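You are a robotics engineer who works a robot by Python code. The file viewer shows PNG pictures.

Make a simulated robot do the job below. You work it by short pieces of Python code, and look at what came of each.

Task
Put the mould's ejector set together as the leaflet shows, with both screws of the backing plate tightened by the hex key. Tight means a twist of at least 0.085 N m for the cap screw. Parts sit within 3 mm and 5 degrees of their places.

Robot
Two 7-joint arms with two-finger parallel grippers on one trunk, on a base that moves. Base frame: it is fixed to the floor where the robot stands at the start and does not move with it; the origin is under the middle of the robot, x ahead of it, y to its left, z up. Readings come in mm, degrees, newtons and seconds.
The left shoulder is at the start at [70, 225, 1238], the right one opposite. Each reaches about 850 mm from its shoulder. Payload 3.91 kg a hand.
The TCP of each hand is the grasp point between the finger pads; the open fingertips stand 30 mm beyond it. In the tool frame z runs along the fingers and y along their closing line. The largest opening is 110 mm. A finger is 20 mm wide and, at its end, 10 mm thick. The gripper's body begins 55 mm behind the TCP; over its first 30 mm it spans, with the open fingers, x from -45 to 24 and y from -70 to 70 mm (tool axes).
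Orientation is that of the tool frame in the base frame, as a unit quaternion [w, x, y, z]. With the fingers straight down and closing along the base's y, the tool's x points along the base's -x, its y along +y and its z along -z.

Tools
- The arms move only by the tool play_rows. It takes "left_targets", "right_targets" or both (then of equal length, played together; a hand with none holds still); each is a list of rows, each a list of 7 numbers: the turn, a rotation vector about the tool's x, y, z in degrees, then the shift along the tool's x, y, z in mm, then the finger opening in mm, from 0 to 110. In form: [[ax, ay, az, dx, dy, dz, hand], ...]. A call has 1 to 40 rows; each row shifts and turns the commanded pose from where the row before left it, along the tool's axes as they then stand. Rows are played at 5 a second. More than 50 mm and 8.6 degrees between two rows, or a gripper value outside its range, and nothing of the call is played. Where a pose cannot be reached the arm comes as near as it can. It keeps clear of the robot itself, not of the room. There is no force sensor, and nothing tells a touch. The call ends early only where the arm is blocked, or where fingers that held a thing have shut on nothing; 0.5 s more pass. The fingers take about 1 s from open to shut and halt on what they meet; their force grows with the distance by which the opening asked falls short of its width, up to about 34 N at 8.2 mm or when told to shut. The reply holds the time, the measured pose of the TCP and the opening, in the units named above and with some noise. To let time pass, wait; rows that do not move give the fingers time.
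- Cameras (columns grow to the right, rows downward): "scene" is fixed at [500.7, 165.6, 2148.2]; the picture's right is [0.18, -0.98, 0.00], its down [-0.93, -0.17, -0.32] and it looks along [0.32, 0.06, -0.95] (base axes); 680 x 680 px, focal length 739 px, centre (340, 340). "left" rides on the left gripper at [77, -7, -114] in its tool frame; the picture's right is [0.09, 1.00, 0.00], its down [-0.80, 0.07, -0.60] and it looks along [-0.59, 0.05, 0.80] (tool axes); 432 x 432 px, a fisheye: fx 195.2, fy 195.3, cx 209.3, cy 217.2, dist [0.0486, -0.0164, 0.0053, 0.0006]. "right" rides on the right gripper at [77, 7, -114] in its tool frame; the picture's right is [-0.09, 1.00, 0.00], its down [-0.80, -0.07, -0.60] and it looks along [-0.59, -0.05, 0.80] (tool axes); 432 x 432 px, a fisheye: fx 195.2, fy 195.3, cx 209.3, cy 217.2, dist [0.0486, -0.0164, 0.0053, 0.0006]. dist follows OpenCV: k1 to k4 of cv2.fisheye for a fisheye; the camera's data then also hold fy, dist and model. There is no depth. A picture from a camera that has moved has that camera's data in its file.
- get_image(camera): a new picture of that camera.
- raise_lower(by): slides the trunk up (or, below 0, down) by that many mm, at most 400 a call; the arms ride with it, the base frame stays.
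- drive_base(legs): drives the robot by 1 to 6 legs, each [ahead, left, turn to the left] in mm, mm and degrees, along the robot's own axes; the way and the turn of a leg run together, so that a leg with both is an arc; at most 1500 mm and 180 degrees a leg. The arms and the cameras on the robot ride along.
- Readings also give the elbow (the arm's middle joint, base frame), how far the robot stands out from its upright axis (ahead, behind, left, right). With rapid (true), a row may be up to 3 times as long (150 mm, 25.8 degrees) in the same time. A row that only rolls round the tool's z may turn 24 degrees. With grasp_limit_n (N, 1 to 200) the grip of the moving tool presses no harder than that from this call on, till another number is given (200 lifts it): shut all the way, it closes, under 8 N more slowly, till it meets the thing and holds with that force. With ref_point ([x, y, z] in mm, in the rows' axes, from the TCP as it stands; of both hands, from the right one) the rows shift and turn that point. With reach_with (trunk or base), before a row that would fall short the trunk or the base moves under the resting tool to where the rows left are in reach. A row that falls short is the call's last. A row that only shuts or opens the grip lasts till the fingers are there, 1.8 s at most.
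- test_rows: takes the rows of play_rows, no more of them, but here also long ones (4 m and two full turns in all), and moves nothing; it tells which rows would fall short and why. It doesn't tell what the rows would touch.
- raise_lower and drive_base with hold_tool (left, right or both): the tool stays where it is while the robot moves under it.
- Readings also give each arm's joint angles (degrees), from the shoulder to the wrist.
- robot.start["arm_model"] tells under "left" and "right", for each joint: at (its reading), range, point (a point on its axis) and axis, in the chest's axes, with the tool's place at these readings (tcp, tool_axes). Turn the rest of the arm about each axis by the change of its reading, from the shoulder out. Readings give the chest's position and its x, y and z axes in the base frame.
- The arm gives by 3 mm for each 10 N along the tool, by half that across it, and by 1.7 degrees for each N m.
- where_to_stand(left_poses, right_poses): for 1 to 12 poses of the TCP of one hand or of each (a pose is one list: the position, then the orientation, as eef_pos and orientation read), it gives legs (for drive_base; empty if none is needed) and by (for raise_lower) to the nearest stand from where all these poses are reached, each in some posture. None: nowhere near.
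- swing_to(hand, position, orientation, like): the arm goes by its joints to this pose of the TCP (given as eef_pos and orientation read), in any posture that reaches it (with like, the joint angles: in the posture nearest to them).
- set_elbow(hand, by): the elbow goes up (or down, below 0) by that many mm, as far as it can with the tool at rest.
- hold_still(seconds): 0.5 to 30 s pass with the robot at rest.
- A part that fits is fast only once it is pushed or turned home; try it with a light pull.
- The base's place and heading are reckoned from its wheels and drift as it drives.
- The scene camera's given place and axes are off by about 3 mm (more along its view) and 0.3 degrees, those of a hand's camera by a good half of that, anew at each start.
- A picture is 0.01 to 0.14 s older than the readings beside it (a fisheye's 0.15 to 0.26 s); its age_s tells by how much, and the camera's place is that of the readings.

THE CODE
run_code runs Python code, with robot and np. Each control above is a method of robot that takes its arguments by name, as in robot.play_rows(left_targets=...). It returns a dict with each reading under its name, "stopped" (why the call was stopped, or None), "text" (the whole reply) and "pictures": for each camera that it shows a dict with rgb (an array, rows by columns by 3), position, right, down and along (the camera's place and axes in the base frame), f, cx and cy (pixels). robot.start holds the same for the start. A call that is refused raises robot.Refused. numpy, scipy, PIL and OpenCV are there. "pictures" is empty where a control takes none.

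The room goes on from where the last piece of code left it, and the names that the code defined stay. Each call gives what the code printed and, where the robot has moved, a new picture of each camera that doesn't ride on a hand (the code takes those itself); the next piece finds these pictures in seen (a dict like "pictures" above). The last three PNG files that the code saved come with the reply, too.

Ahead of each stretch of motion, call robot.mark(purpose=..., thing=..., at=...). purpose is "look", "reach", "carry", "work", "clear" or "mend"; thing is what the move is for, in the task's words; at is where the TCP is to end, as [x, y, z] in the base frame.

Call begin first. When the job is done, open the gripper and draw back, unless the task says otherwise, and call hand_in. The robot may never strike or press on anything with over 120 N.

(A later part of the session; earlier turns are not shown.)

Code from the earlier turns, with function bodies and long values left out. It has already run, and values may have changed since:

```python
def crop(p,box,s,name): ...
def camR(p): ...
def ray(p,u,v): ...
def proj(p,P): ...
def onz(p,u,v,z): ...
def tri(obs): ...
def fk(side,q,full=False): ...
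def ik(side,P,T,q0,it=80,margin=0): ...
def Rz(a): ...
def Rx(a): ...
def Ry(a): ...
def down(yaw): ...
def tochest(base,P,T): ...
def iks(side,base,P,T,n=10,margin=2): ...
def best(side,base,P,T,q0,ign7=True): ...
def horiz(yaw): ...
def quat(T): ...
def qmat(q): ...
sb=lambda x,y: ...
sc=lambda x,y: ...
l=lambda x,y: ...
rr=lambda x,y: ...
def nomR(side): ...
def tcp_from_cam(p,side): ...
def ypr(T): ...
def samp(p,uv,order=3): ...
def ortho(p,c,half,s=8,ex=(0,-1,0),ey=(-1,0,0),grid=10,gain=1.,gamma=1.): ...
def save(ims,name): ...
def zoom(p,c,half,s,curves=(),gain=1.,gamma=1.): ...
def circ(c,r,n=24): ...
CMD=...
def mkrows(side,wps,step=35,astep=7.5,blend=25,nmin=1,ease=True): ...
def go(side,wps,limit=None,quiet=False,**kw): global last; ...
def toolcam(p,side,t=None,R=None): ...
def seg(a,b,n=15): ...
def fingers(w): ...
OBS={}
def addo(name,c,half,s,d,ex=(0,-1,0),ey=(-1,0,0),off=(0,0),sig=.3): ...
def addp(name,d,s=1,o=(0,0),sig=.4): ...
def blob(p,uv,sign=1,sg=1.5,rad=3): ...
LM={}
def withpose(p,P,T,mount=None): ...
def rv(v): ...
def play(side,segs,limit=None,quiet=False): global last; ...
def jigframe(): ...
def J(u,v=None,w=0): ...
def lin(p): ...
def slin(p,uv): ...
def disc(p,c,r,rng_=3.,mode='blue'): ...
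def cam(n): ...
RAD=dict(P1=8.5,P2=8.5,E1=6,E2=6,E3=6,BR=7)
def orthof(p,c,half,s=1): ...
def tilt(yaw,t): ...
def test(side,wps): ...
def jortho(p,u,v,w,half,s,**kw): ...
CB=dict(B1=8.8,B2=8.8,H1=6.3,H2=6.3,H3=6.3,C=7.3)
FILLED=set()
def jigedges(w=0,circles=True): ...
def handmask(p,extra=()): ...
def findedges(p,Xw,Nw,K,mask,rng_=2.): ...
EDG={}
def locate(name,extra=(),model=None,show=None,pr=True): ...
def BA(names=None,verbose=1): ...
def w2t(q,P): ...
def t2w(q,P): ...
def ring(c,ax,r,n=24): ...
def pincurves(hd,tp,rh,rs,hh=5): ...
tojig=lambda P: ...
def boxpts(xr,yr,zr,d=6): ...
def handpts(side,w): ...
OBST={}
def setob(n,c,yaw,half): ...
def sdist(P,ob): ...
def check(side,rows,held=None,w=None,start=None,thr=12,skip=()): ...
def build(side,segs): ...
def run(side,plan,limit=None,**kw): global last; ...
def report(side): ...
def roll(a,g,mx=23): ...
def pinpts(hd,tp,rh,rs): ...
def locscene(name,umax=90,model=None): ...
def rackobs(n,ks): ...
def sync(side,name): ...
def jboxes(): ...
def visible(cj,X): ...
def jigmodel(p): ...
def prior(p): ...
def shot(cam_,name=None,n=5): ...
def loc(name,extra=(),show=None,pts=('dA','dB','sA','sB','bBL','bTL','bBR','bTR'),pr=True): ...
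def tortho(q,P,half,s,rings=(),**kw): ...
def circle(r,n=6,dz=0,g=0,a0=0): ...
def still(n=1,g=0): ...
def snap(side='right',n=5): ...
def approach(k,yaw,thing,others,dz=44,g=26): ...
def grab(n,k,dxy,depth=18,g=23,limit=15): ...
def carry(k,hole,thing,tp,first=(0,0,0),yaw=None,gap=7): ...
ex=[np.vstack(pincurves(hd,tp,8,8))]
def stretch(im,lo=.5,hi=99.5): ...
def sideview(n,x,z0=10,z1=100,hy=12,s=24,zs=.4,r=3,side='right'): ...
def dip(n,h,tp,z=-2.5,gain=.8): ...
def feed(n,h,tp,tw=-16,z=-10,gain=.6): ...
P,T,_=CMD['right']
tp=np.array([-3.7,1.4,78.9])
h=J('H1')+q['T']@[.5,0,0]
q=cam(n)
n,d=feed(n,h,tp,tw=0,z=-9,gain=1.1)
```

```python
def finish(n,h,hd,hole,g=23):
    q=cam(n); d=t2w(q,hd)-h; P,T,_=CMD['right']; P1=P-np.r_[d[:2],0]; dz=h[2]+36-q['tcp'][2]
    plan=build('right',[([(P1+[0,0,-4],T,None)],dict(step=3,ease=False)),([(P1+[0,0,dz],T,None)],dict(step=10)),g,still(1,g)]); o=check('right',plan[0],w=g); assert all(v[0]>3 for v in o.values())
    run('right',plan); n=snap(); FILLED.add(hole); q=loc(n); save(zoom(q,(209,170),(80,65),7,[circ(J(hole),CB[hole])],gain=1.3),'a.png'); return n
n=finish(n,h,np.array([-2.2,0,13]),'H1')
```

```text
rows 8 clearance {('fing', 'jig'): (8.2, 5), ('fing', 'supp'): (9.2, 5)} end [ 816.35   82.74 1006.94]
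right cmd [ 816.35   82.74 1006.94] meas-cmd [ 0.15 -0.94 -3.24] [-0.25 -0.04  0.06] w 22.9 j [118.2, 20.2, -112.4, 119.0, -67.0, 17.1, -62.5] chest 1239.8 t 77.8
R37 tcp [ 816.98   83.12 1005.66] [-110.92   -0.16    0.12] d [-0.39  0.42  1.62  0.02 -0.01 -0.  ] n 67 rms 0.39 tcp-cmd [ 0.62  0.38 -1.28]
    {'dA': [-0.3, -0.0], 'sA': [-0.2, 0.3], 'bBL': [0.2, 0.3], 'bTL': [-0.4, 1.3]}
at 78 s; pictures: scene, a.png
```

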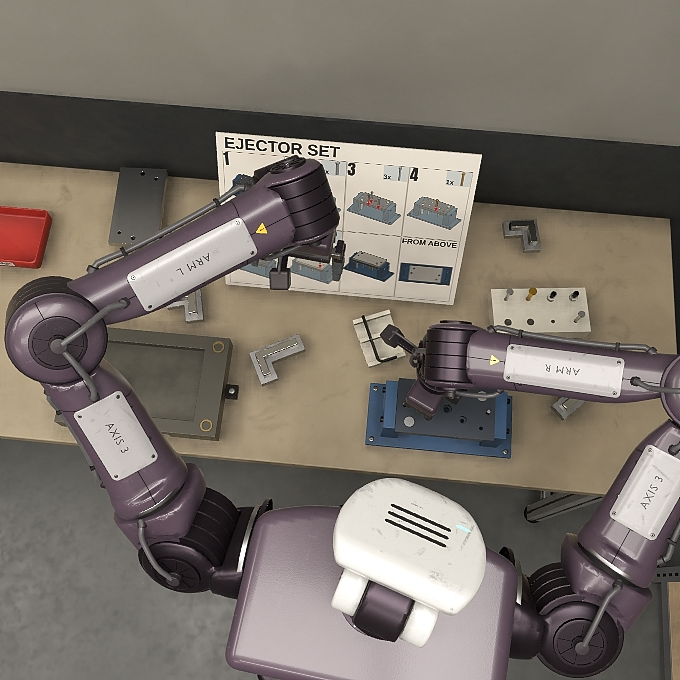

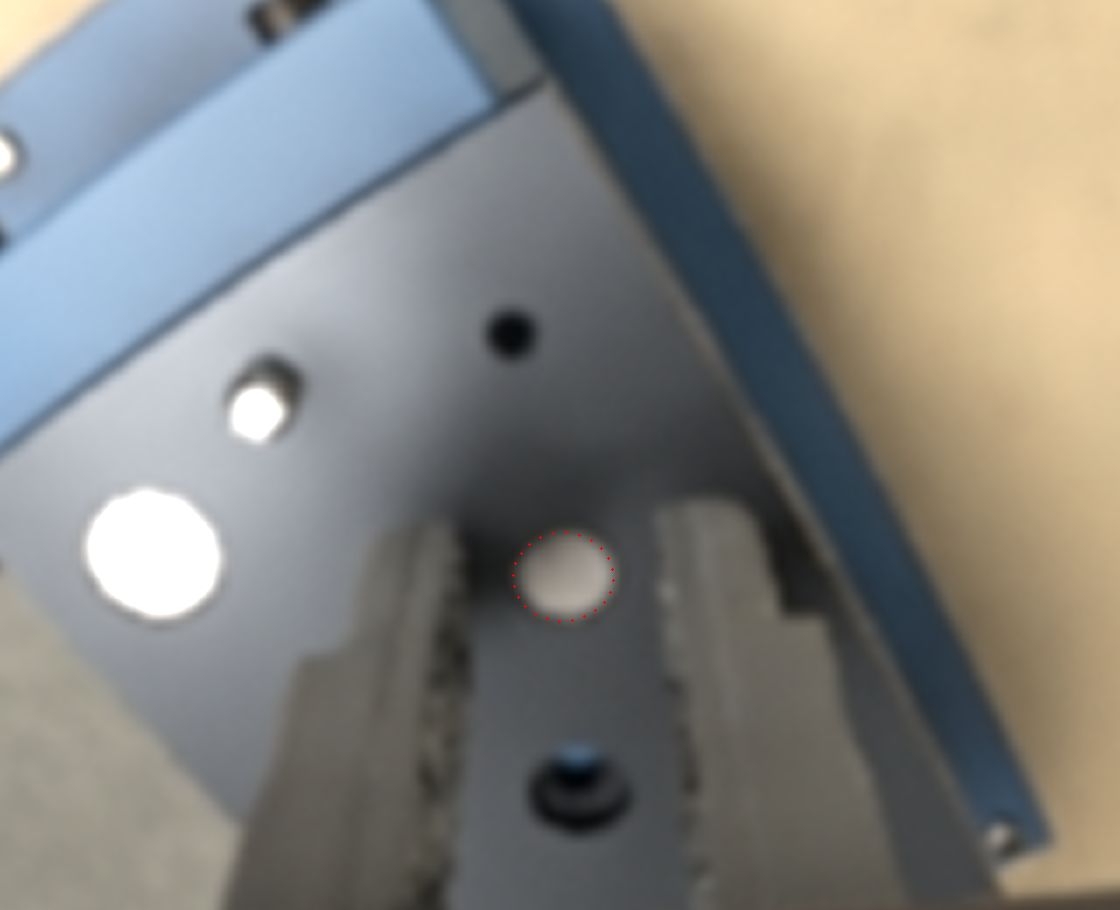

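```python
for m in ('R21','R22','R23','R24','R26','R27','R29','R30','R32','R33','R34','R35'): OBS.pop(m,None); EDG.pop(m,None)
BA(verbose=0)
def approach(k,yaw,thing,depth=18,g=29,bias=(0,0,0)):
    T=down(yaw); G=LM[k]+[0,0,30-depth]+bias; P=CMD['right'][0]
    plan=build('right',[([(P+[6,-6,26],None,None),(G+[-12,12,56],T,g),(G+[0,0,30],T,g)],dict(step=42,blend=20)),([(G,T,g)],dict(step=13)),still(1,g)])
    o=check('right',plan[0]); assert all(v[0]>5 or v[1]==0 for v in o.values())
    robot.mark(purpose='reach',thing=thing,at=G.tolist()); run('right',plan)
    n=snap(); q=loc(n); print('pin in tool',w2t(q,LM[k]))
    z=q['tcp'][2]-LM[k][2]
    save([zoom(q,(225,160),(70,80),5),tortho(q,t2w(q,[0,0,z]),(15,18),22,(RAD.get(k,5),),grid=2)],'a.png'); return n
sync('right',n)
n=approach('E2',-111,'second thin pin',bias=np.array([0,0,0.]))
```

```text
mount R [ 0.88  0.18 -2.39  0.11  0.08  0.11] [0.28 0.24 0.5  0.06 0.07 0.08]
mount L [ 0.67 -0.17 -0.78  0.01  0.04  0.04] [0.77 0.45 0.95 0.12 0.13 0.11]
jig [802.59  51.57 969.55] -84.97291835026442
rows 15 clearance {('fing', 'E2'): (5.8, 11)} end [1016.2  -157.61  961.97]
right cmd [1016.2  -157.61  961.97] meas-cmd [-1.6  -1.19 -2.37] [-0.04  0.25 -0.44] w 28.9 j [110.0, 35.2, -128.3, 76.6, -67.8, 21.7, -119.0] chest 1239.2 t 81.3
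numpy/_core/_methods.py:222: RuntimeWarning: Degrees of freedom <= 0 for slice
  ret = _var(a, axis=axis, dtype=dtype, out=out, ddof=ddof,
numpy/_core/_methods.py:180: RuntimeWarning: invalid value encountered in divide
  arrmean = um.true_divide(arrmean, div, out=arrmean,
numpy/_core/_methods.py:214: RuntimeWarning: invalid value encountered in scalar divide
  ret = ret.dtype.type(ret / rcount)
R38 tcp [1015.2 -158.4  960.3] [-111.35   -0.05   -0.24] d [0. 0. 0. 0. 0. 0.] n 0 rms nan tcp-cmd [-1.   -0.78 -1.67]
    {}
pin in tool [ 1.1   0.69 10.33]
at 81 s; pictures: scene, a.png
```

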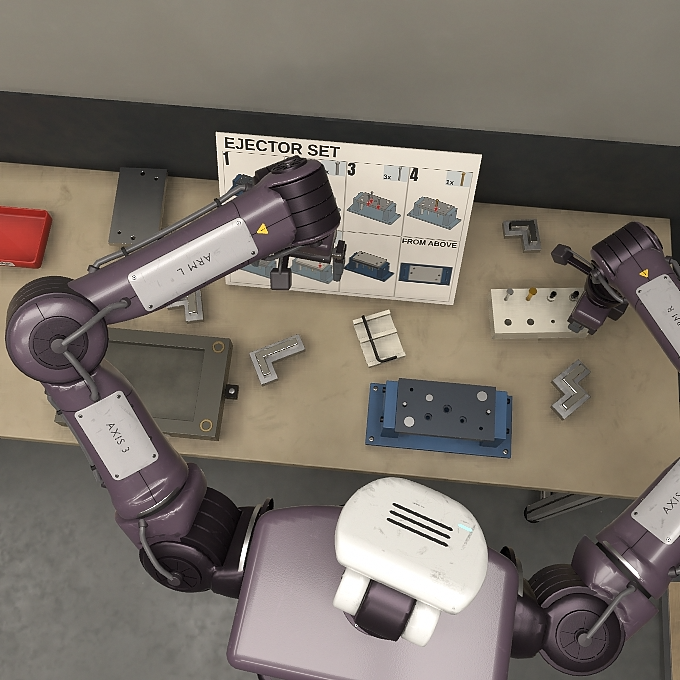

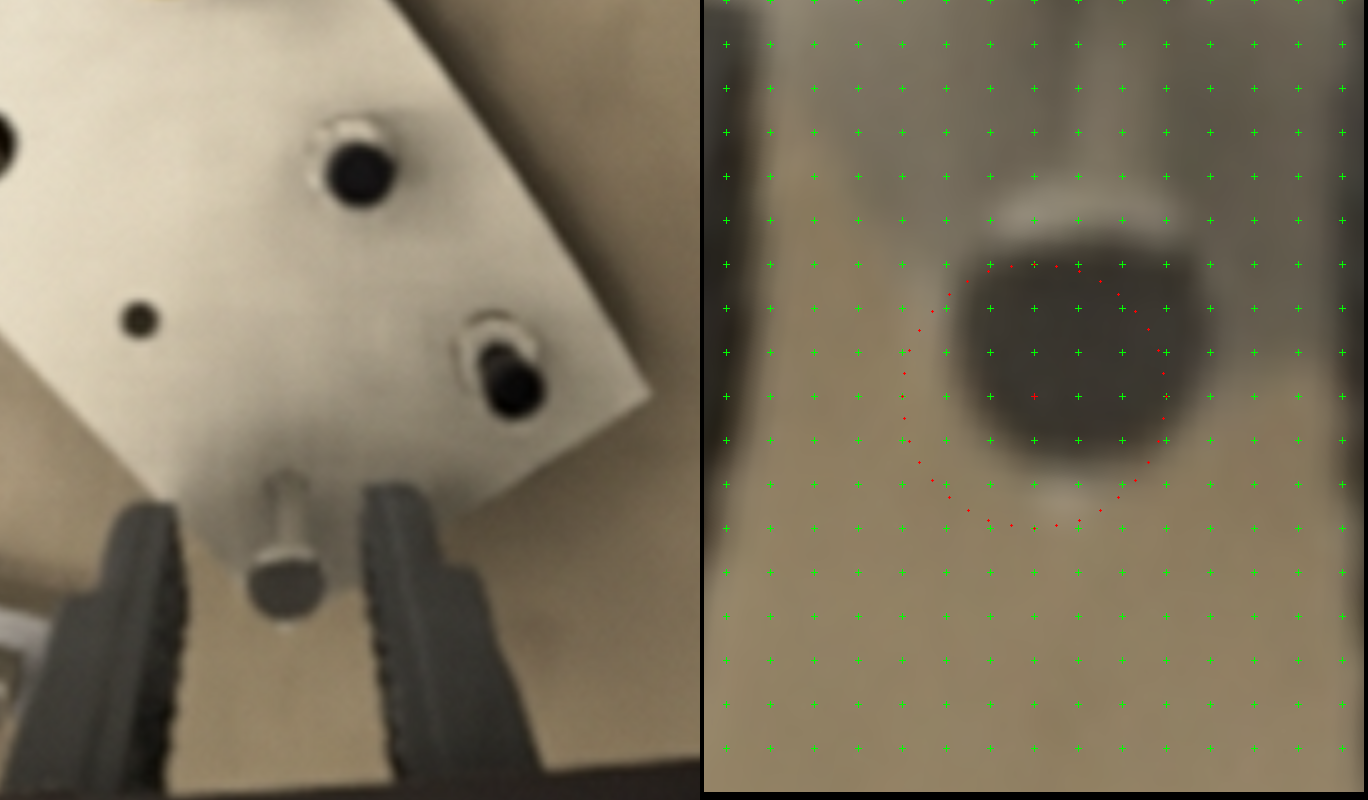

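```python
def take(dx,dy,thing,hole,limit=18,lift=58):
    P,T,g=CMD['right']; P1=P+T@[dx,dy,0]
    run('right',build('right',([([(P1,T,g)],dict(step=5))] if np.hypot(dx,dy)>0 else [])+[0]),limit=limit)
    n1=snap(); 
    robot.mark(purpose='carry',thing=thing,at=J(hole,36).tolist())
    run('right',build('right',[([(P1+[0,0,lift],T,0)],dict(step=14)),still(1)]))
    return n1,snap(n=10)
n1,n=take(1.7,1.5,'second thin pin','H2')
save([tortho(cam(n1),t2w(cam(n1),[0,0,10.5]),(12,18),20,(6,),grid=2),sideview(n,0,hy=9),zoom(cam(n),(209,170),(25,40),9)],'a.png'); print(cam(n1)['tcp'],cam(n)['tcp'])
```

```text
right cmd [1018.21 -156.56  961.97] meas-cmd [-1.11 -1.24 -1.47] [ 0.19  0.13 -0.35] w 11.0 j [109.9, 35.0, -128.2, 76.3, -67.7, 21.8, -119.1] chest 1239.2 t 83.3
right cmd [1018.21 -156.56 1019.97] meas-cmd [-1.51 -1.54  1.63] [ 0.28  0.19 -0.35] w 11.0 j [116.3, 34.8, -127.1, 76.0, -74.2, 25.8, -121.4] chest 1239.2 t 84.8
[1017.49 -157.11  960.98] [1017.93 -157.97 1022.28]
at 85 s; pictures: scene, a.png
```

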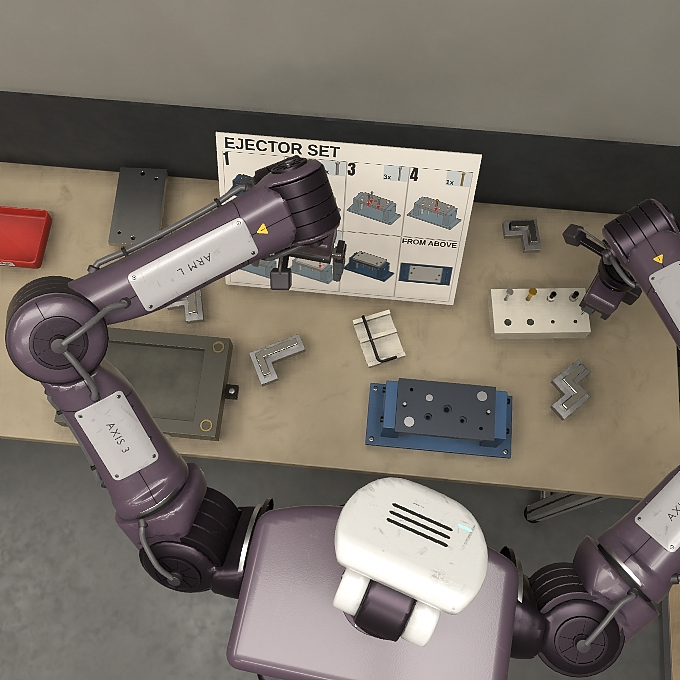

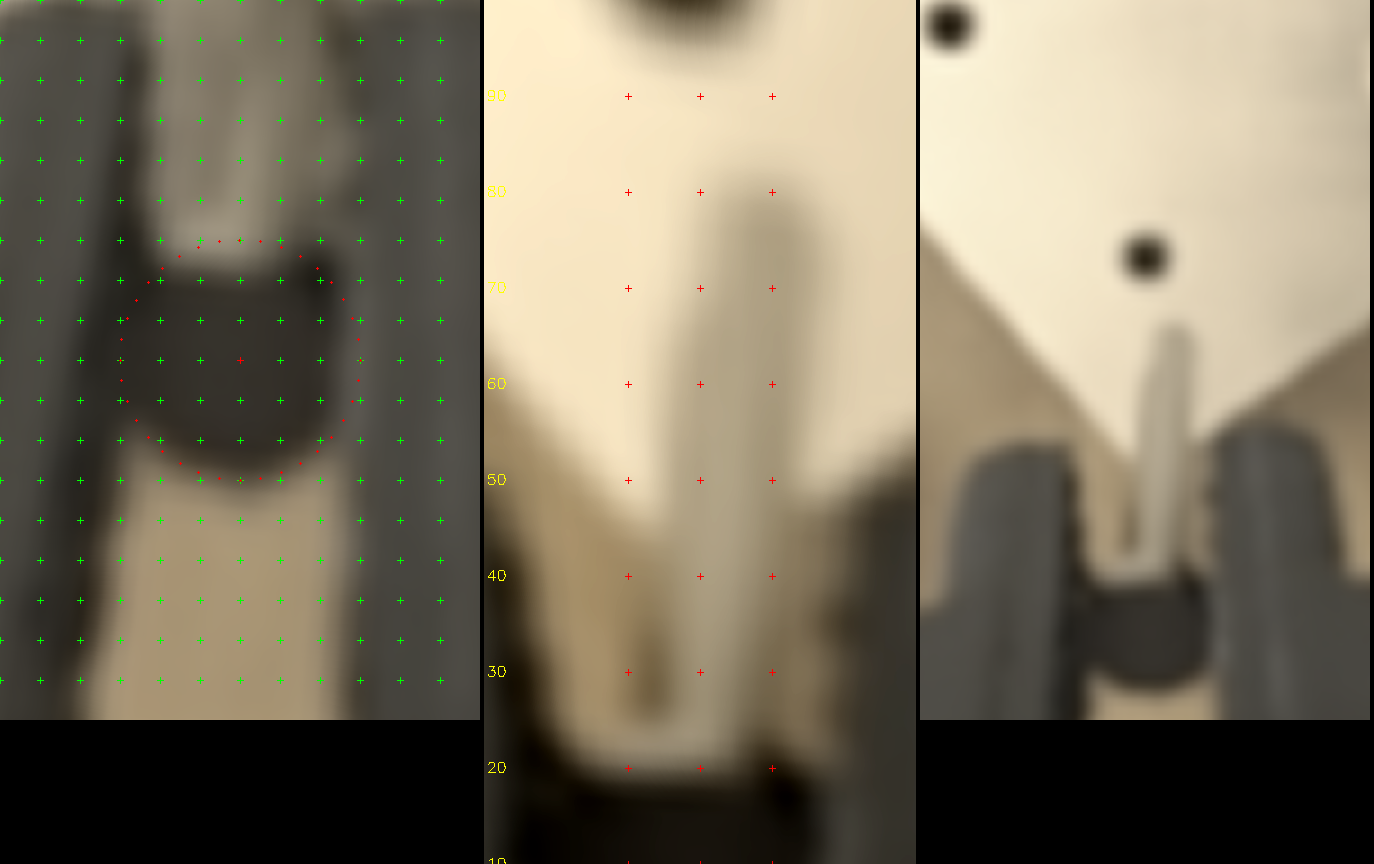

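```python
def upright(yaw,hd,tp):
    T=down(yaw); a=T@(tp-hd); a/=np.linalg.norm(a); ax=np.cross(a,[0,0,-1.]); return rv(np.degrees(ax))@T
def carry(k,hole,hd,tp,yaw,gap=4):
    P,T,_=CMD['right']; T1=upright(yaw,hd,tp); h=J(hole); Ph=h+[0,0,gap]-T1@tp
    plan=build('right',[([((P[0]-8,P[1]+8,Ph[2]+14),T,None),(Ph+[0,0,16],T1,None),(Ph+[0,0,4],T1,None)],dict(step=32,blend=28)),([(Ph,T1,None)],dict(step=2,ease=False)),still(1)])
    OBST.pop(k,None); o=check('right',plan[0],pinpts(hd,tp,7,4),w=12); assert all(v[0]>3 for v in o.values())
    run('right',plan); return h
tp=np.array([-.6,2.7,77.2]); hd=np.array([0,0,10.5])
h=carry('E2','H2',hd,tp,-100)
def look(h,tp,hd,r=3):
    global ex
    n=snap(n=8); ex=[np.vstack(pincurves(hd,tp,8,8))]; q=loc(n,ex); print('tip-hole',t2w(q,tp)-h,'bore in tool',w2t(q,h+[0,0,-5])); view(n,h,r); return n
def view(n,h,r=3):
    q=cam(n); save([sideview(n,0,hy=9,r=r),tortho(q,h+[0,0,-5],(10,16),23,(r,),grid=2,gain=2.),stretch(tortho(q,h+[0,0,-5],(10,16),23,(),grid=0))],'a.png')
n=look(h,tp,hd)
```

```text
rows 16 clearance {('held', 'jig'): (4.9, 15), ('held', 'supp'): (5.9, 15)} end [ 784.6   77.9 1050.8]
right cmd [ 784.6   77.9 1050.8] meas-cmd [-1.5  0.1 -0.6] [ 0.01  0.09 -0.39] w 11.0 j [125.0, 24.2, -108.2, 125.3, -67.3, 26.0, -69.0] chest 1238.5 t 88.8
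R41 tcp [ 782.92   79.49 1050.56] [-100.39    0.64   -2.45] d [-0.57  0.84  0.46 -0.01 -0.03 -0.06] n 158 rms 0.31 tcp-cmd [-1.68  1.59 -0.24]
    {'dA': [-0.0, 0.2], 'sA': [0.1, 0.0], 'bBL': [-0.0, 0.1], 'bTL': [0.1, 0.3]}
tip-hole [-1.83  1.79  3.76] bore in tool [-2.13  5.19 85.85]
at 89 s; pictures: scene, a.png
```

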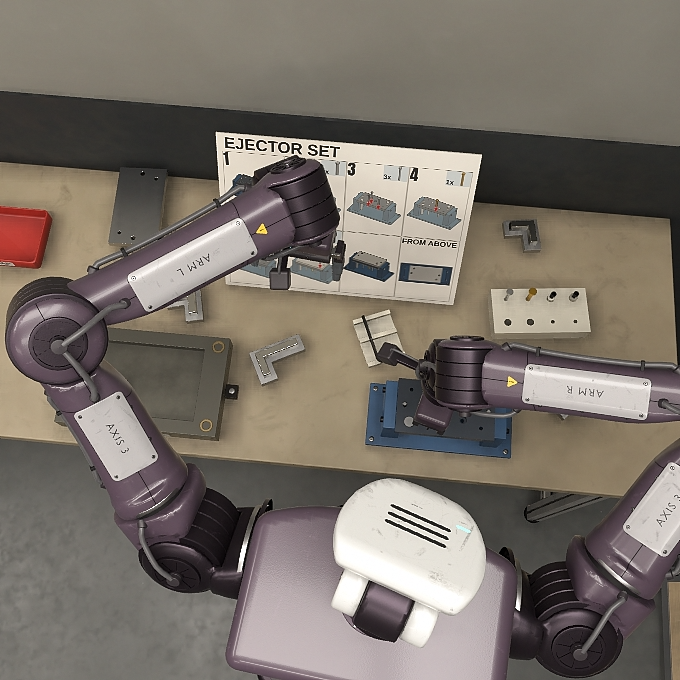

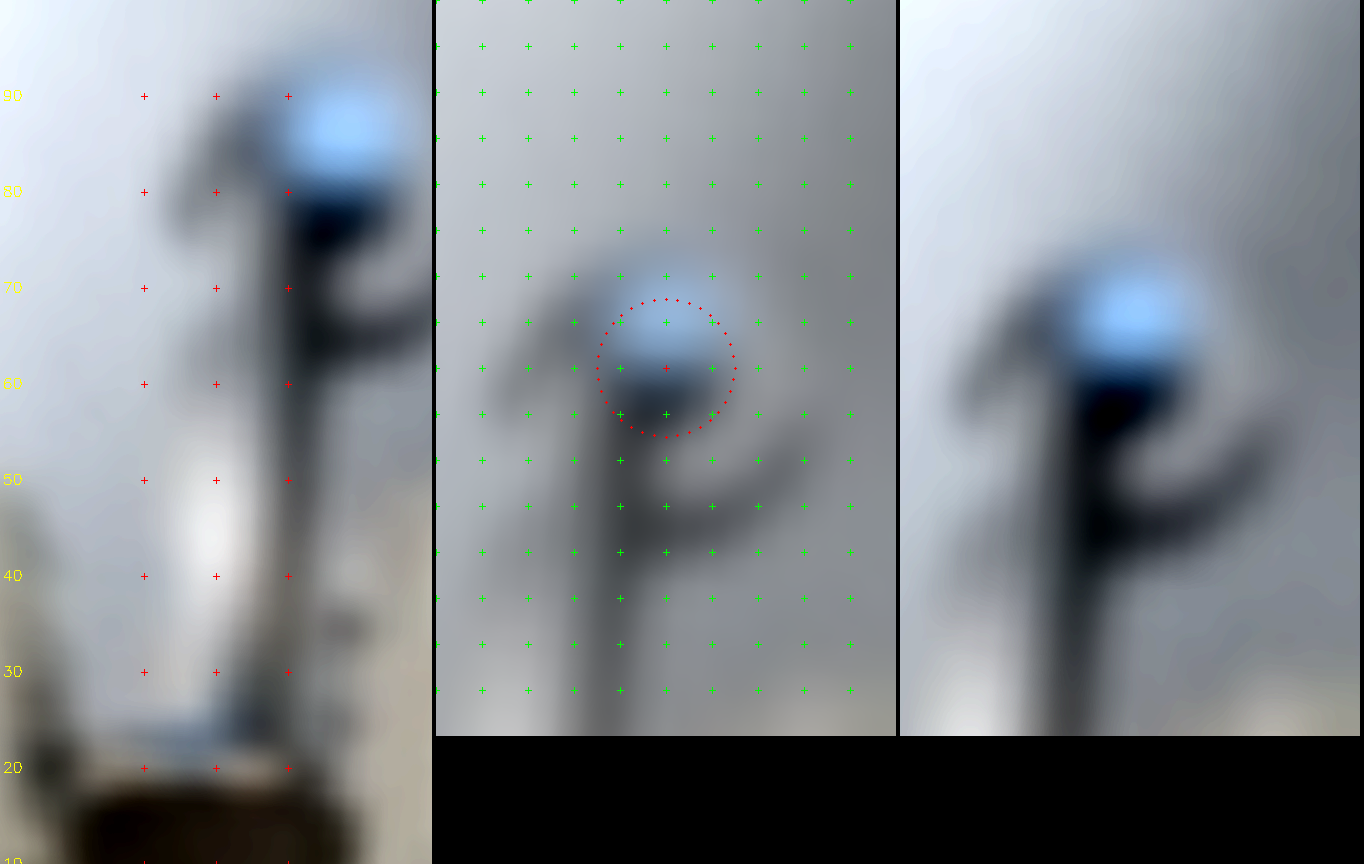

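```python
tp=np.array([-.6,2.3,77.2])
n,d=dip(n,h,tp,z=-2.5,gain=.8); view(n,h)
```

```text
right cmd [ 786.38   76.4  1044.51] meas-cmd [-1.08  1.7  -0.51] [ 0.01  0.09 -0.39] w 11.0 j [124.3, 24.1, -109.0, 125.0, -67.1, 25.0, -69.5] chest 1238.5 t 89.5
R42 tcp [ 786.02   77.79 1045.89] [-100.48    0.59   -2.45] d [-1.1  -0.67  1.42  0.   -0.01 -0.14] n 156 rms 0.35 tcp-cmd [-0.36  1.39  1.38]
    {'dA': [0.0, 0.3], 'sA': [0.1, 0.0], 'bBL': [-0.1, 0.2], 'bTL': [0.0, 0.3]}
tip-hole [ 0.87  0.1  -0.89]
at 90 s; pictures: scene, a.png
```

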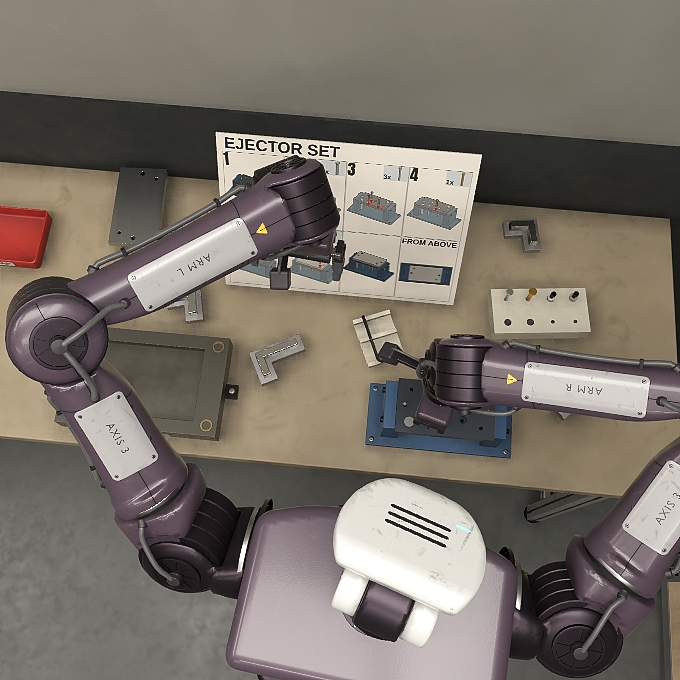

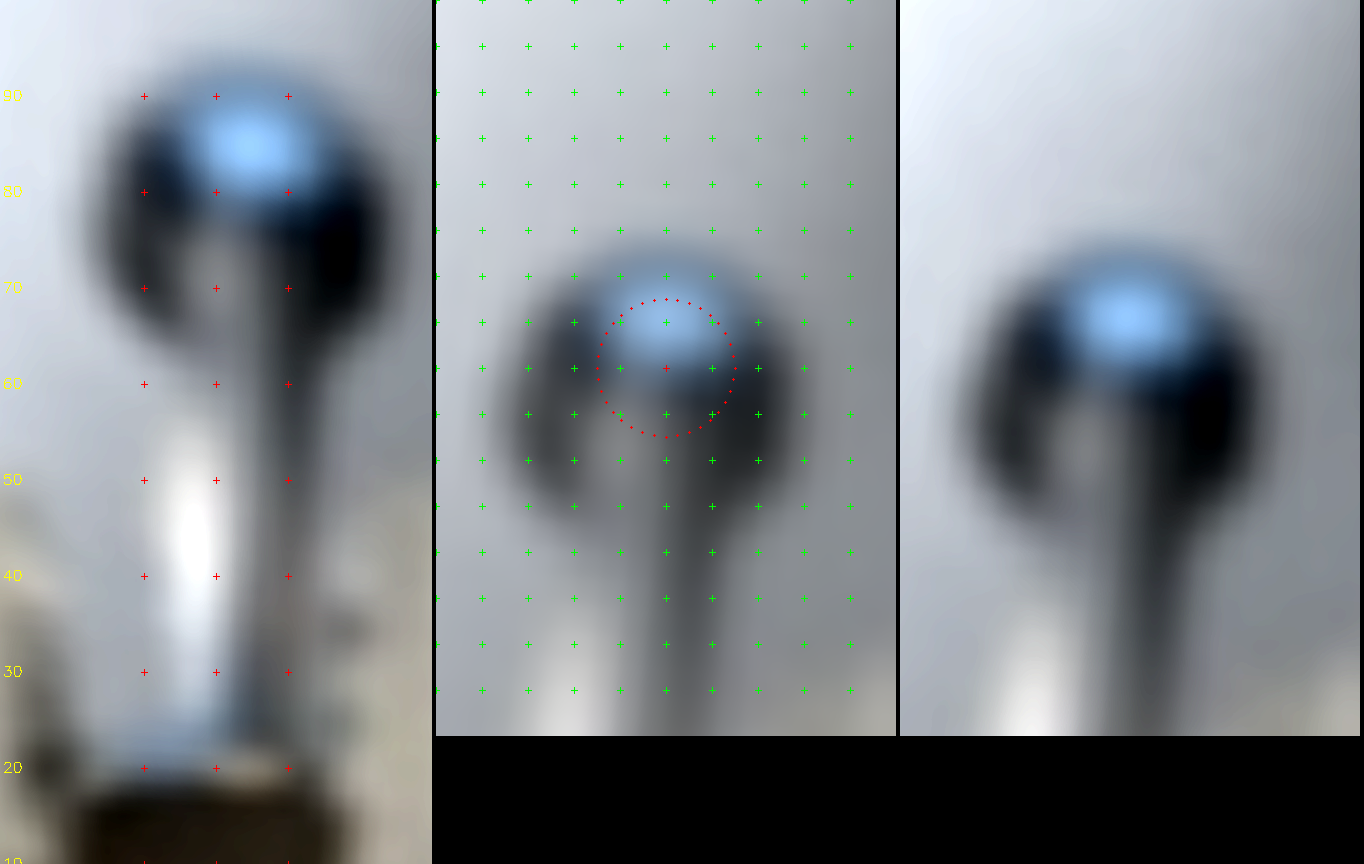

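```python
tp=np.array([-1.3,1.35,77.2])
n,d=feed(n,h,tp,tw=0,z=-9,gain=1.); view(n,h)
```

```text
right cmd [ 786.56   76.82 1036.37] meas-cmd [ 0.24 -0.82  3.43] [ 0.01  0.09 -0.39] w 11.0 j [123.7, 24.1, -109.4, 124.9, -66.8, 24.1, -69.7] chest 1238.6 t 91.0
R43 tcp [ 785.81   77.61 1039.92] [-100.45    0.67   -2.38] d [-1.31  0.51 -0.09  0.01 -0.03 -0.15] n 156 rms 0.34 tcp-cmd [-0.75  0.79  3.55]
    {'dA': [0.0, 0.2], 'sA': [0.1, 0.0], 'bBL': [-0.0, 0.2], 'bTL': [0.2, 0.3]}
tip-hole [-0.28 -0.5  -6.83]
at 91 s; pictures: scene, c.png, a.png
```

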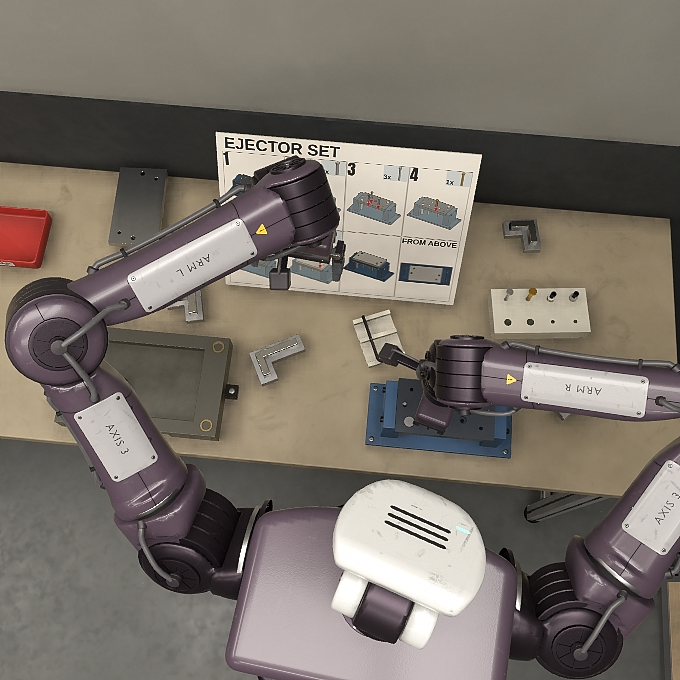

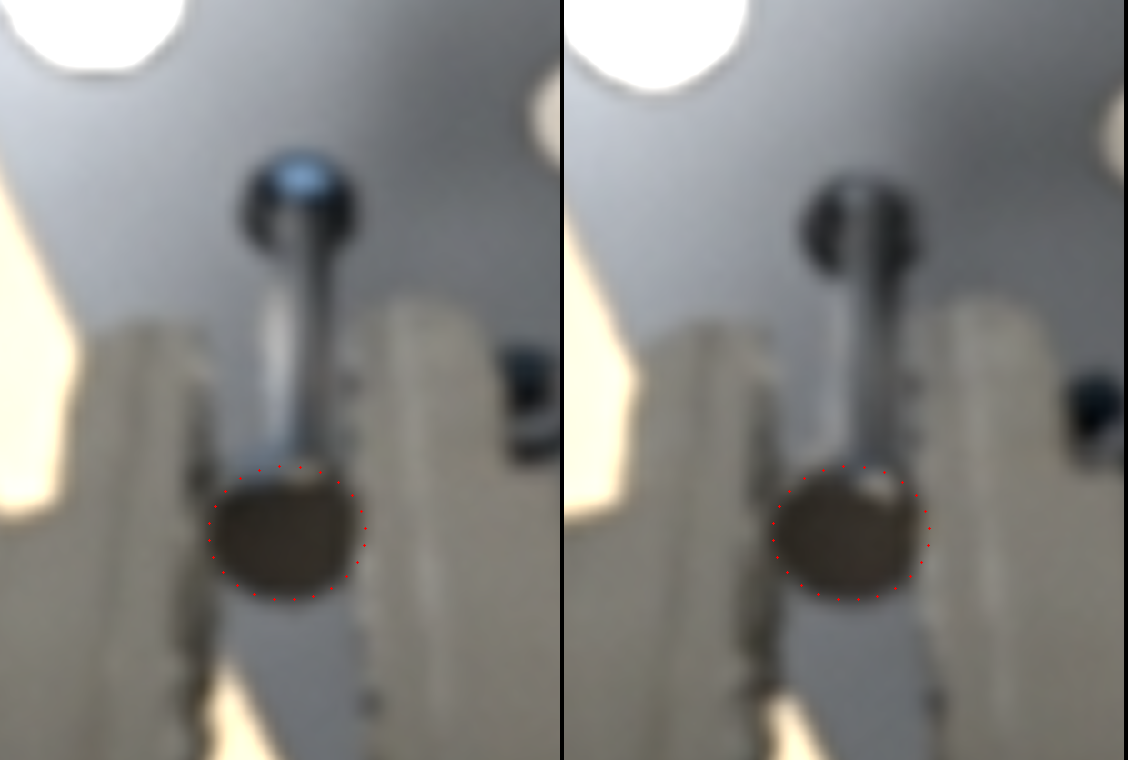

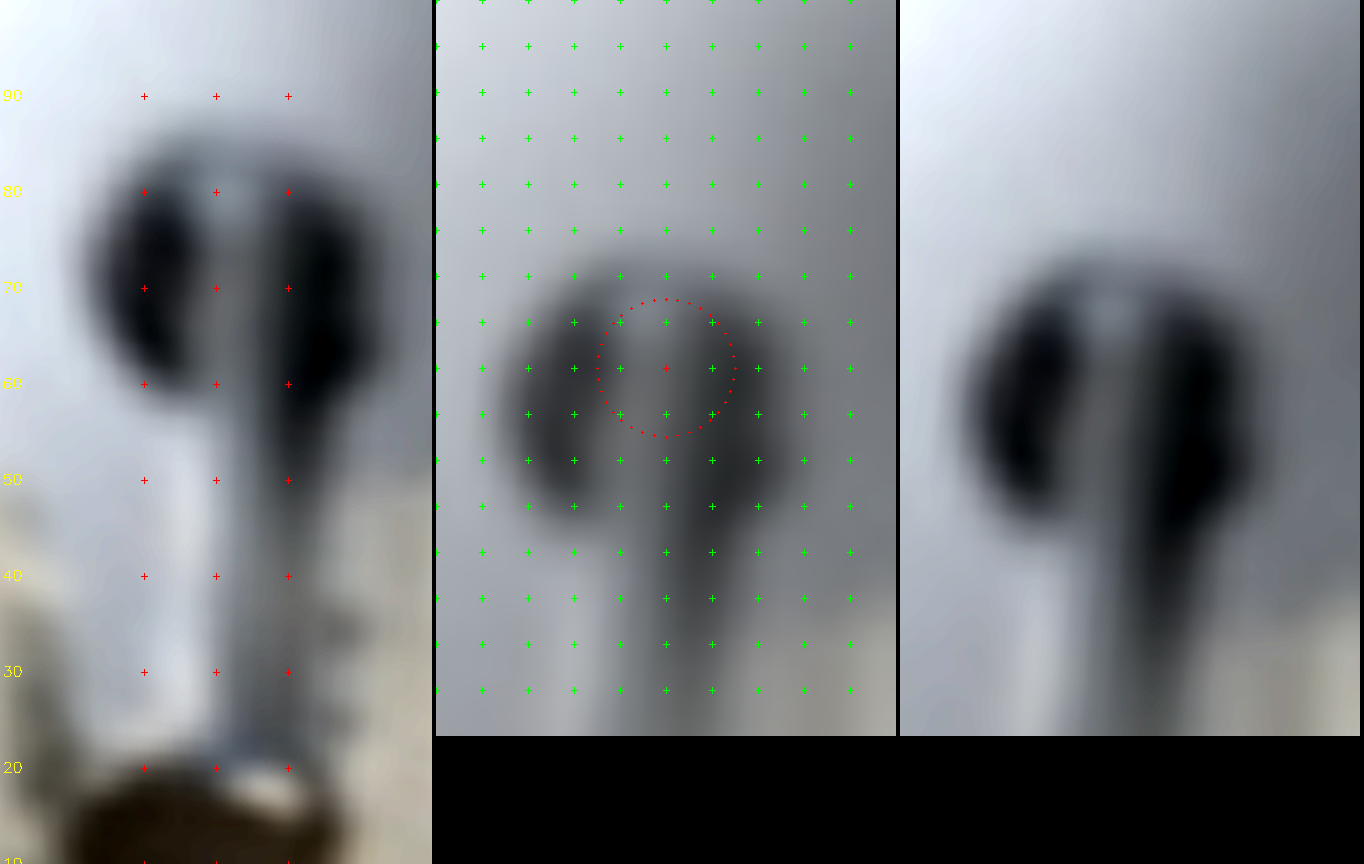

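```python
def twist(tp,hd,yaw,dz=0,dxy=(0,0)):
    P,T,_=CMD['right']; T1=upright(yaw,hd,tp); tip=P+T@tp+[dxy[0],dxy[1],dz]
    run('right',build('right',[([(tip-T1@tp,T1,None)],dict(astep=6)),still(1)]))
    n=snap(); q=loc(n,ex); d=t2w(q,tp)-h; print('tip-hole',d); return n,d
tp=np.array([-.8,1.35,77.2])
robot.mark(purpose='work',thing='second thin pin',at=(h+[0,0,36]).tolist())
n,d=twist(tp,hd,-118,dxy=(.3,0)); view(n,h)
```

```text
right cmd [ 785.23   76.81 1036.39] meas-cmd [-1.73  0.29  2.11] [ 0.14 -0.19 -0.15] w 11.0 j [122.1, 24.7, -107.3, 126.4, -68.5, 21.5, -50.9] chest 1238.5 t 92.4
R44 tcp [ 784.14   77.67 1039.5 ] [-118.09    1.18   -1.19] d [-0.53 -0.82  0.88  0.28  0.01  0.04] n 125 rms 0.35 tcp-cmd [-1.09  0.86  3.11]
    {'dA': [0.0, 0.4], 'sA': [-0.2, 0.1], 'bBL': [0.3, 0.6], 'bTL': [0.3, 1.0]}
tip-hole [ 0.08  0.43 -7.26]
at 92 s; pictures: scene, a.png
```

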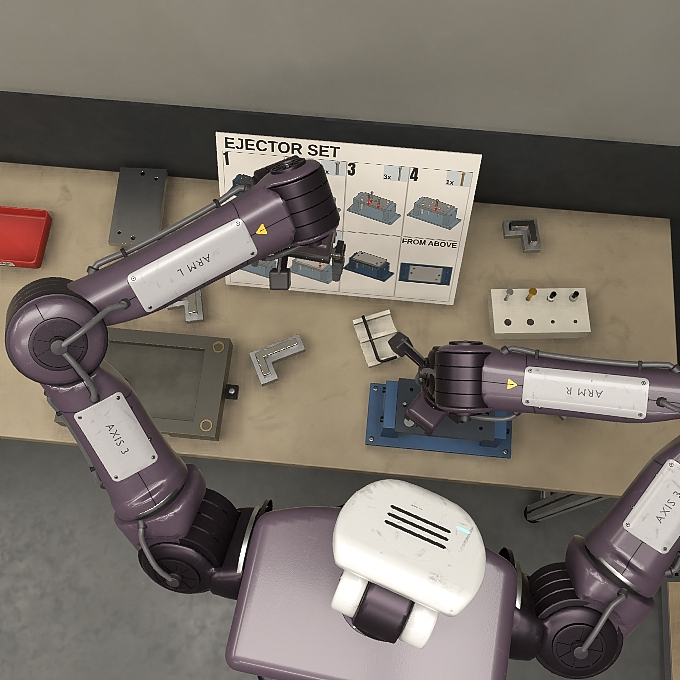

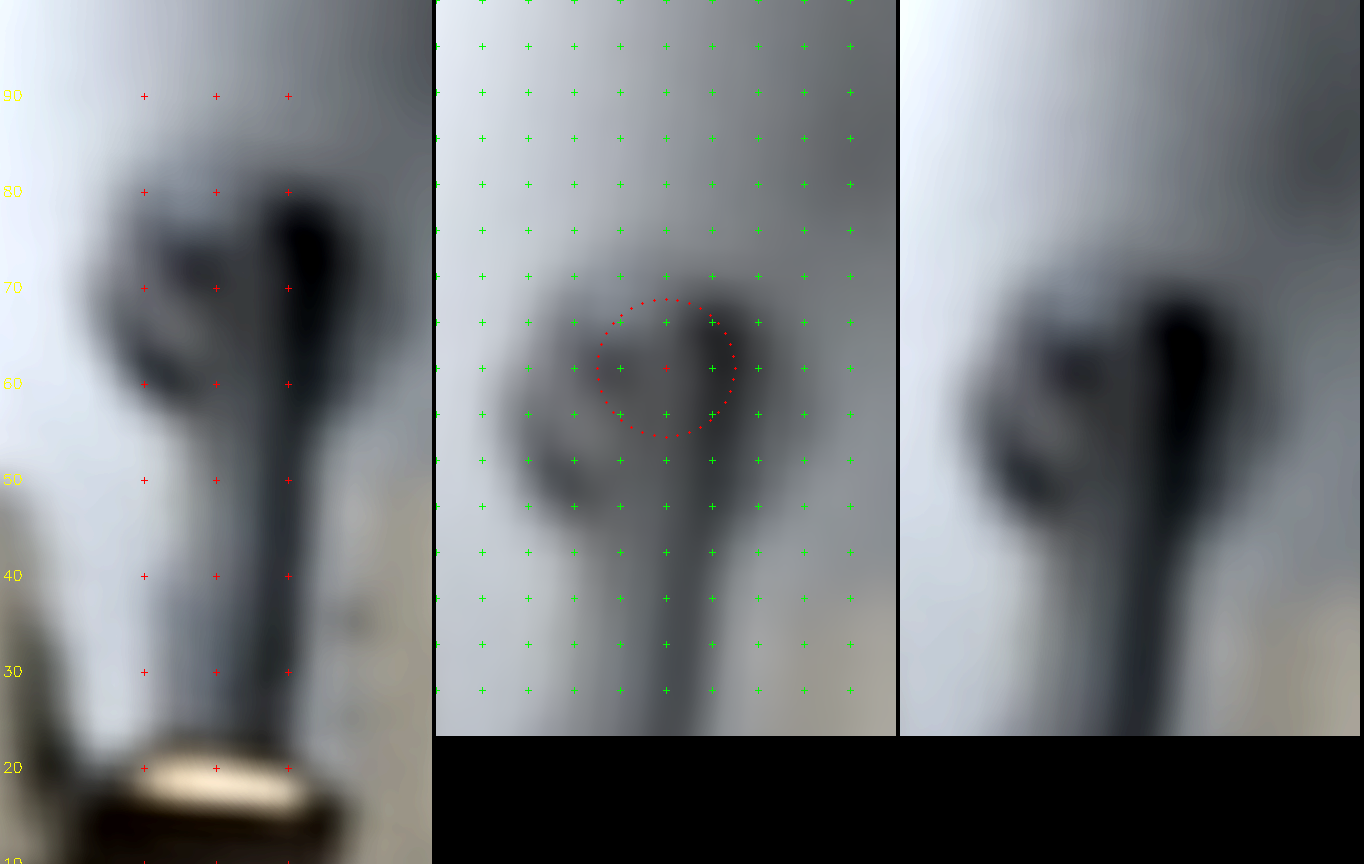

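```python
tp=np.array([-.1,1.8,75.3]); P,T,_=CMD['right']
robot.mark(purpose='mend',thing='second thin pin',at=(h+[0,0,36]).tolist())
run('right',build('right',[([(P+[0,0,3.5],T,None),(P+T@[0,-.5,0]+[0,0,4.5],T,None)],dict(step=3,blend=.3,ease=False)),still(1)]))
n=look(h,tp,hd)
```

```text
right cmd [ 784.79   77.05 1040.9 ] meas-cmd [ 1.21 -0.55 -0.3 ] [ 0.18 -0.03 -0.25] w 11.0 j [122.2, 24.8, -107.2, 126.2, -68.7, 22.0, -51.0] chest 1238.9 t 93.1
R45 tcp [ 784.47   77.76 1039.45] [-118.27    1.02   -1.36] d [-1.42  0.05 -1.5   0.15 -0.01 -0.12] n 139 rms 0.35 tcp-cmd [-0.32  0.71 -1.45]
    {'dA': [0.2, 0.1], 'sA': [0.0, 0.0], 'bBL': [0.1, 0.2], 'bTL': [0.1, 0.6]}
tip-hole [ 0.87  0.79 -5.41] bore in tool [-1.2   1.4  74.88]
at 93 s; pictures: scene, a.png
```

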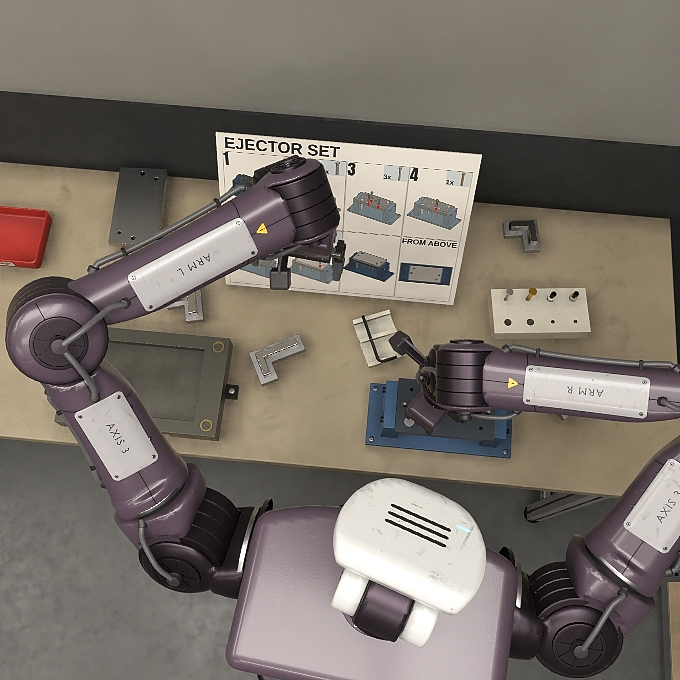

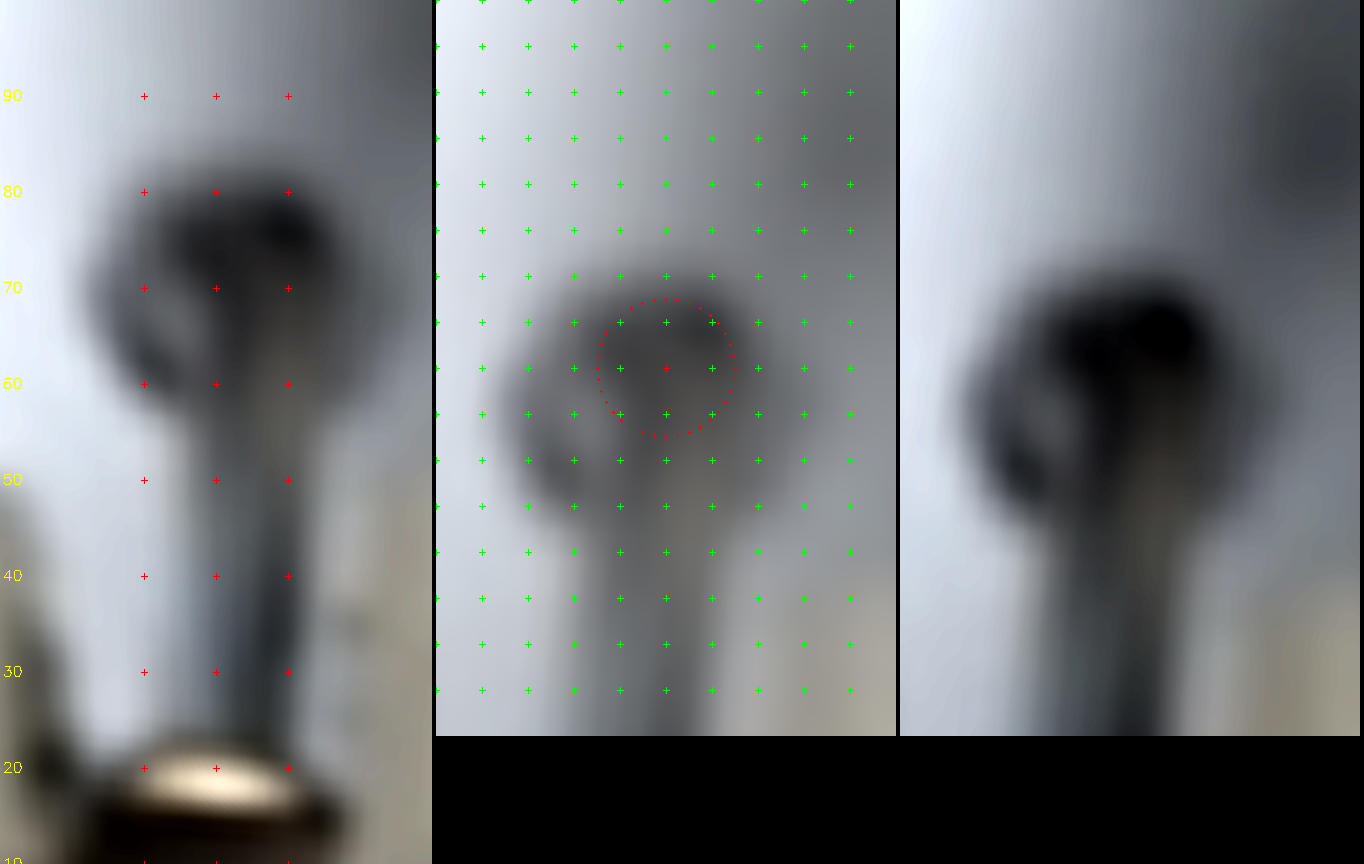

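```python
run('right',build('right',[circle(1.1,7,1.2,0,-90),('rows',[[0,0,0,0,0,1.5,0]]*2),still(1)]))
n=look(h,tp,hd)
```

```text
right cmd [ 784.74   77.13 1036.7 ] meas-cmd [-0.14 -0.53  2.4 ] [ 0.03  0.01 -0.25] w 11.0 j [121.9, 24.8, -107.3, 126.2, -68.7, 21.6, -51.1] chest 1238.5 t 95.4
R46 tcp [ 784.73   77.2  1039.1 ] [-118.3     0.97   -1.23] d [-0.56 -0.4  -0.06  0.11 -0.01 -0.1 ] n 136 rms 0.33 tcp-cmd [-0.    0.07  2.4 ]
    {'dA': [0.2, 0.2], 'sA': [0.1, 0.0], 'bBL': [0.3, 0.3], 'bTL': [0.2, 0.6]}
tip-hole [ 1.25  0.08 -5.76] bore in tool [-0.75  0.72 74.55]
at 95 s; pictures: scene, a.png
```

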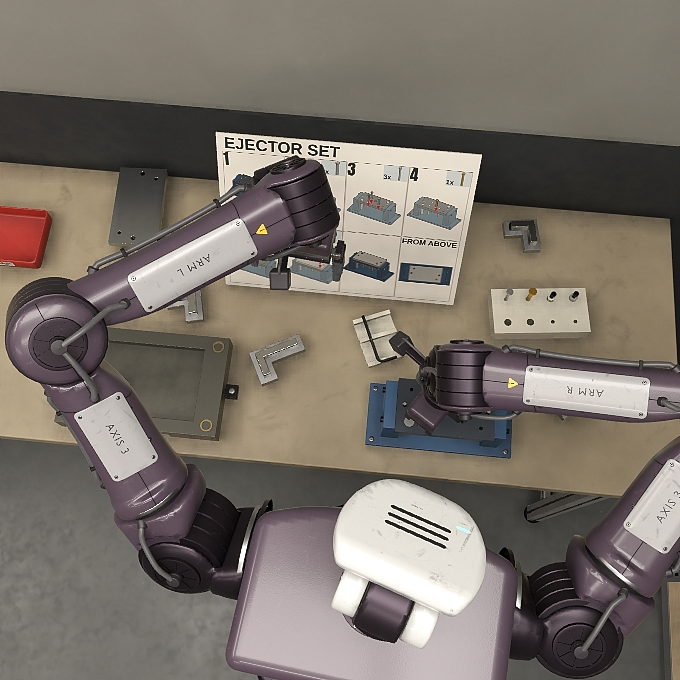

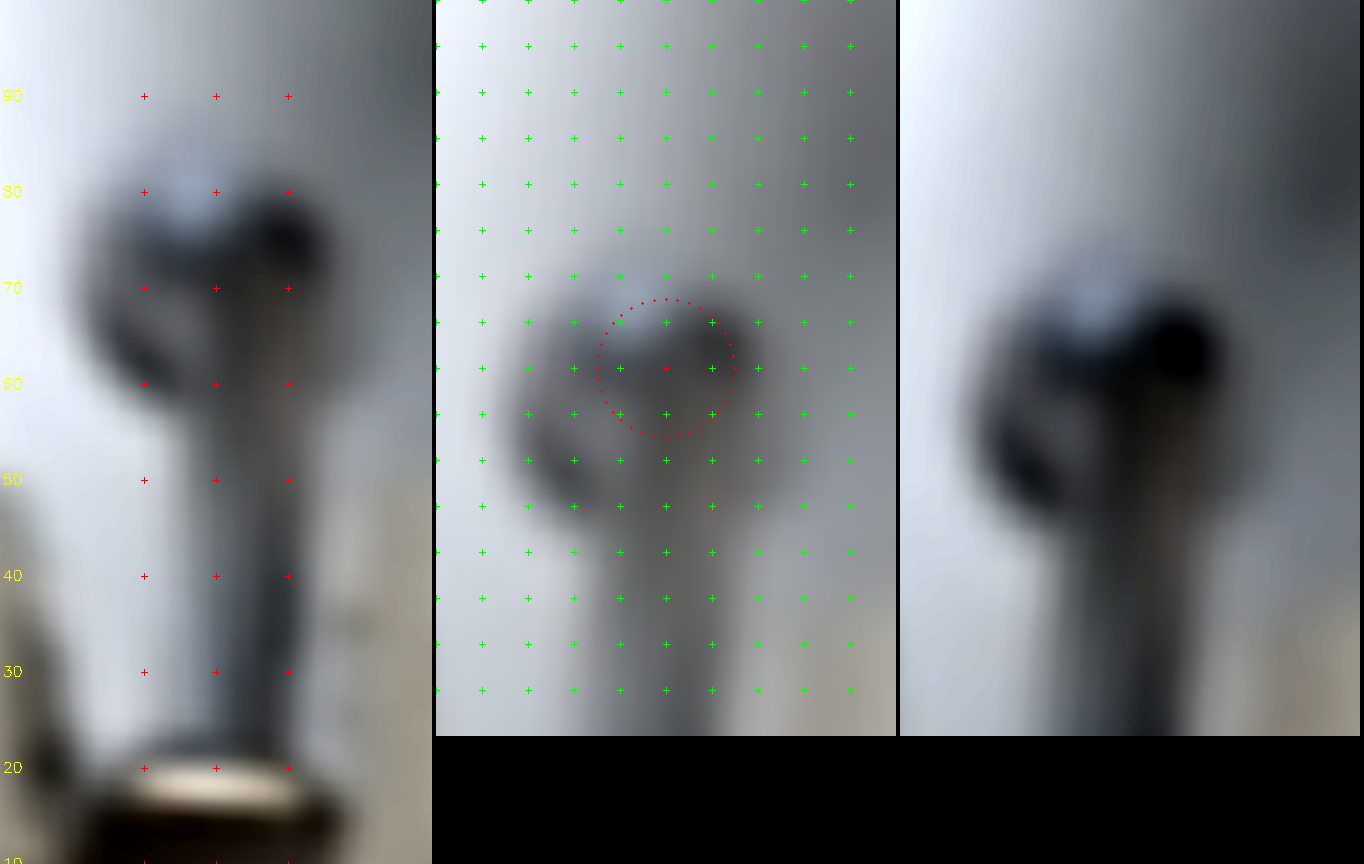

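```python
P,T,_=CMD['right']; tp=np.array([-1.5,1.9,75.0])
run('right',build('right',[([(P+[0,0,5.5],T,None),(P+T@[.8,-1.0,0]+[0,0,6.5],T,None)],dict(step=3,blend=.3,ease=False)),still(1)]))
n=look(h,tp,hd)
```

```text
right cmd [ 784.23   78.31 1043.23] meas-cmd [-1.03 -1.01  0.07] [ 0.12  0.07 -0.25] w 11.0 j [122.3, 24.8, -106.7, 126.2, -69.0, 22.4, -51.0] chest 1238.8 t 96.6
R47 tcp [ 784.45   78.08 1043.71] [-118.25    0.98   -1.35] d [-0.37  0.23  0.62  0.14 -0.03 -0.1 ] n 134 rms 0.35 tcp-cmd [ 0.22 -0.23  0.48]
    {'dA': [0.1, 0.1], 'sA': [0.0, -0.0], 'bBL': [0.1, 0.1], 'bTL': [0.3, 0.6]}
tip-hole [ 0.27 -0.23 -0.88] bore in tool [-1.49  1.65 79.13]
at 97 s; pictures: scene, a.png
```

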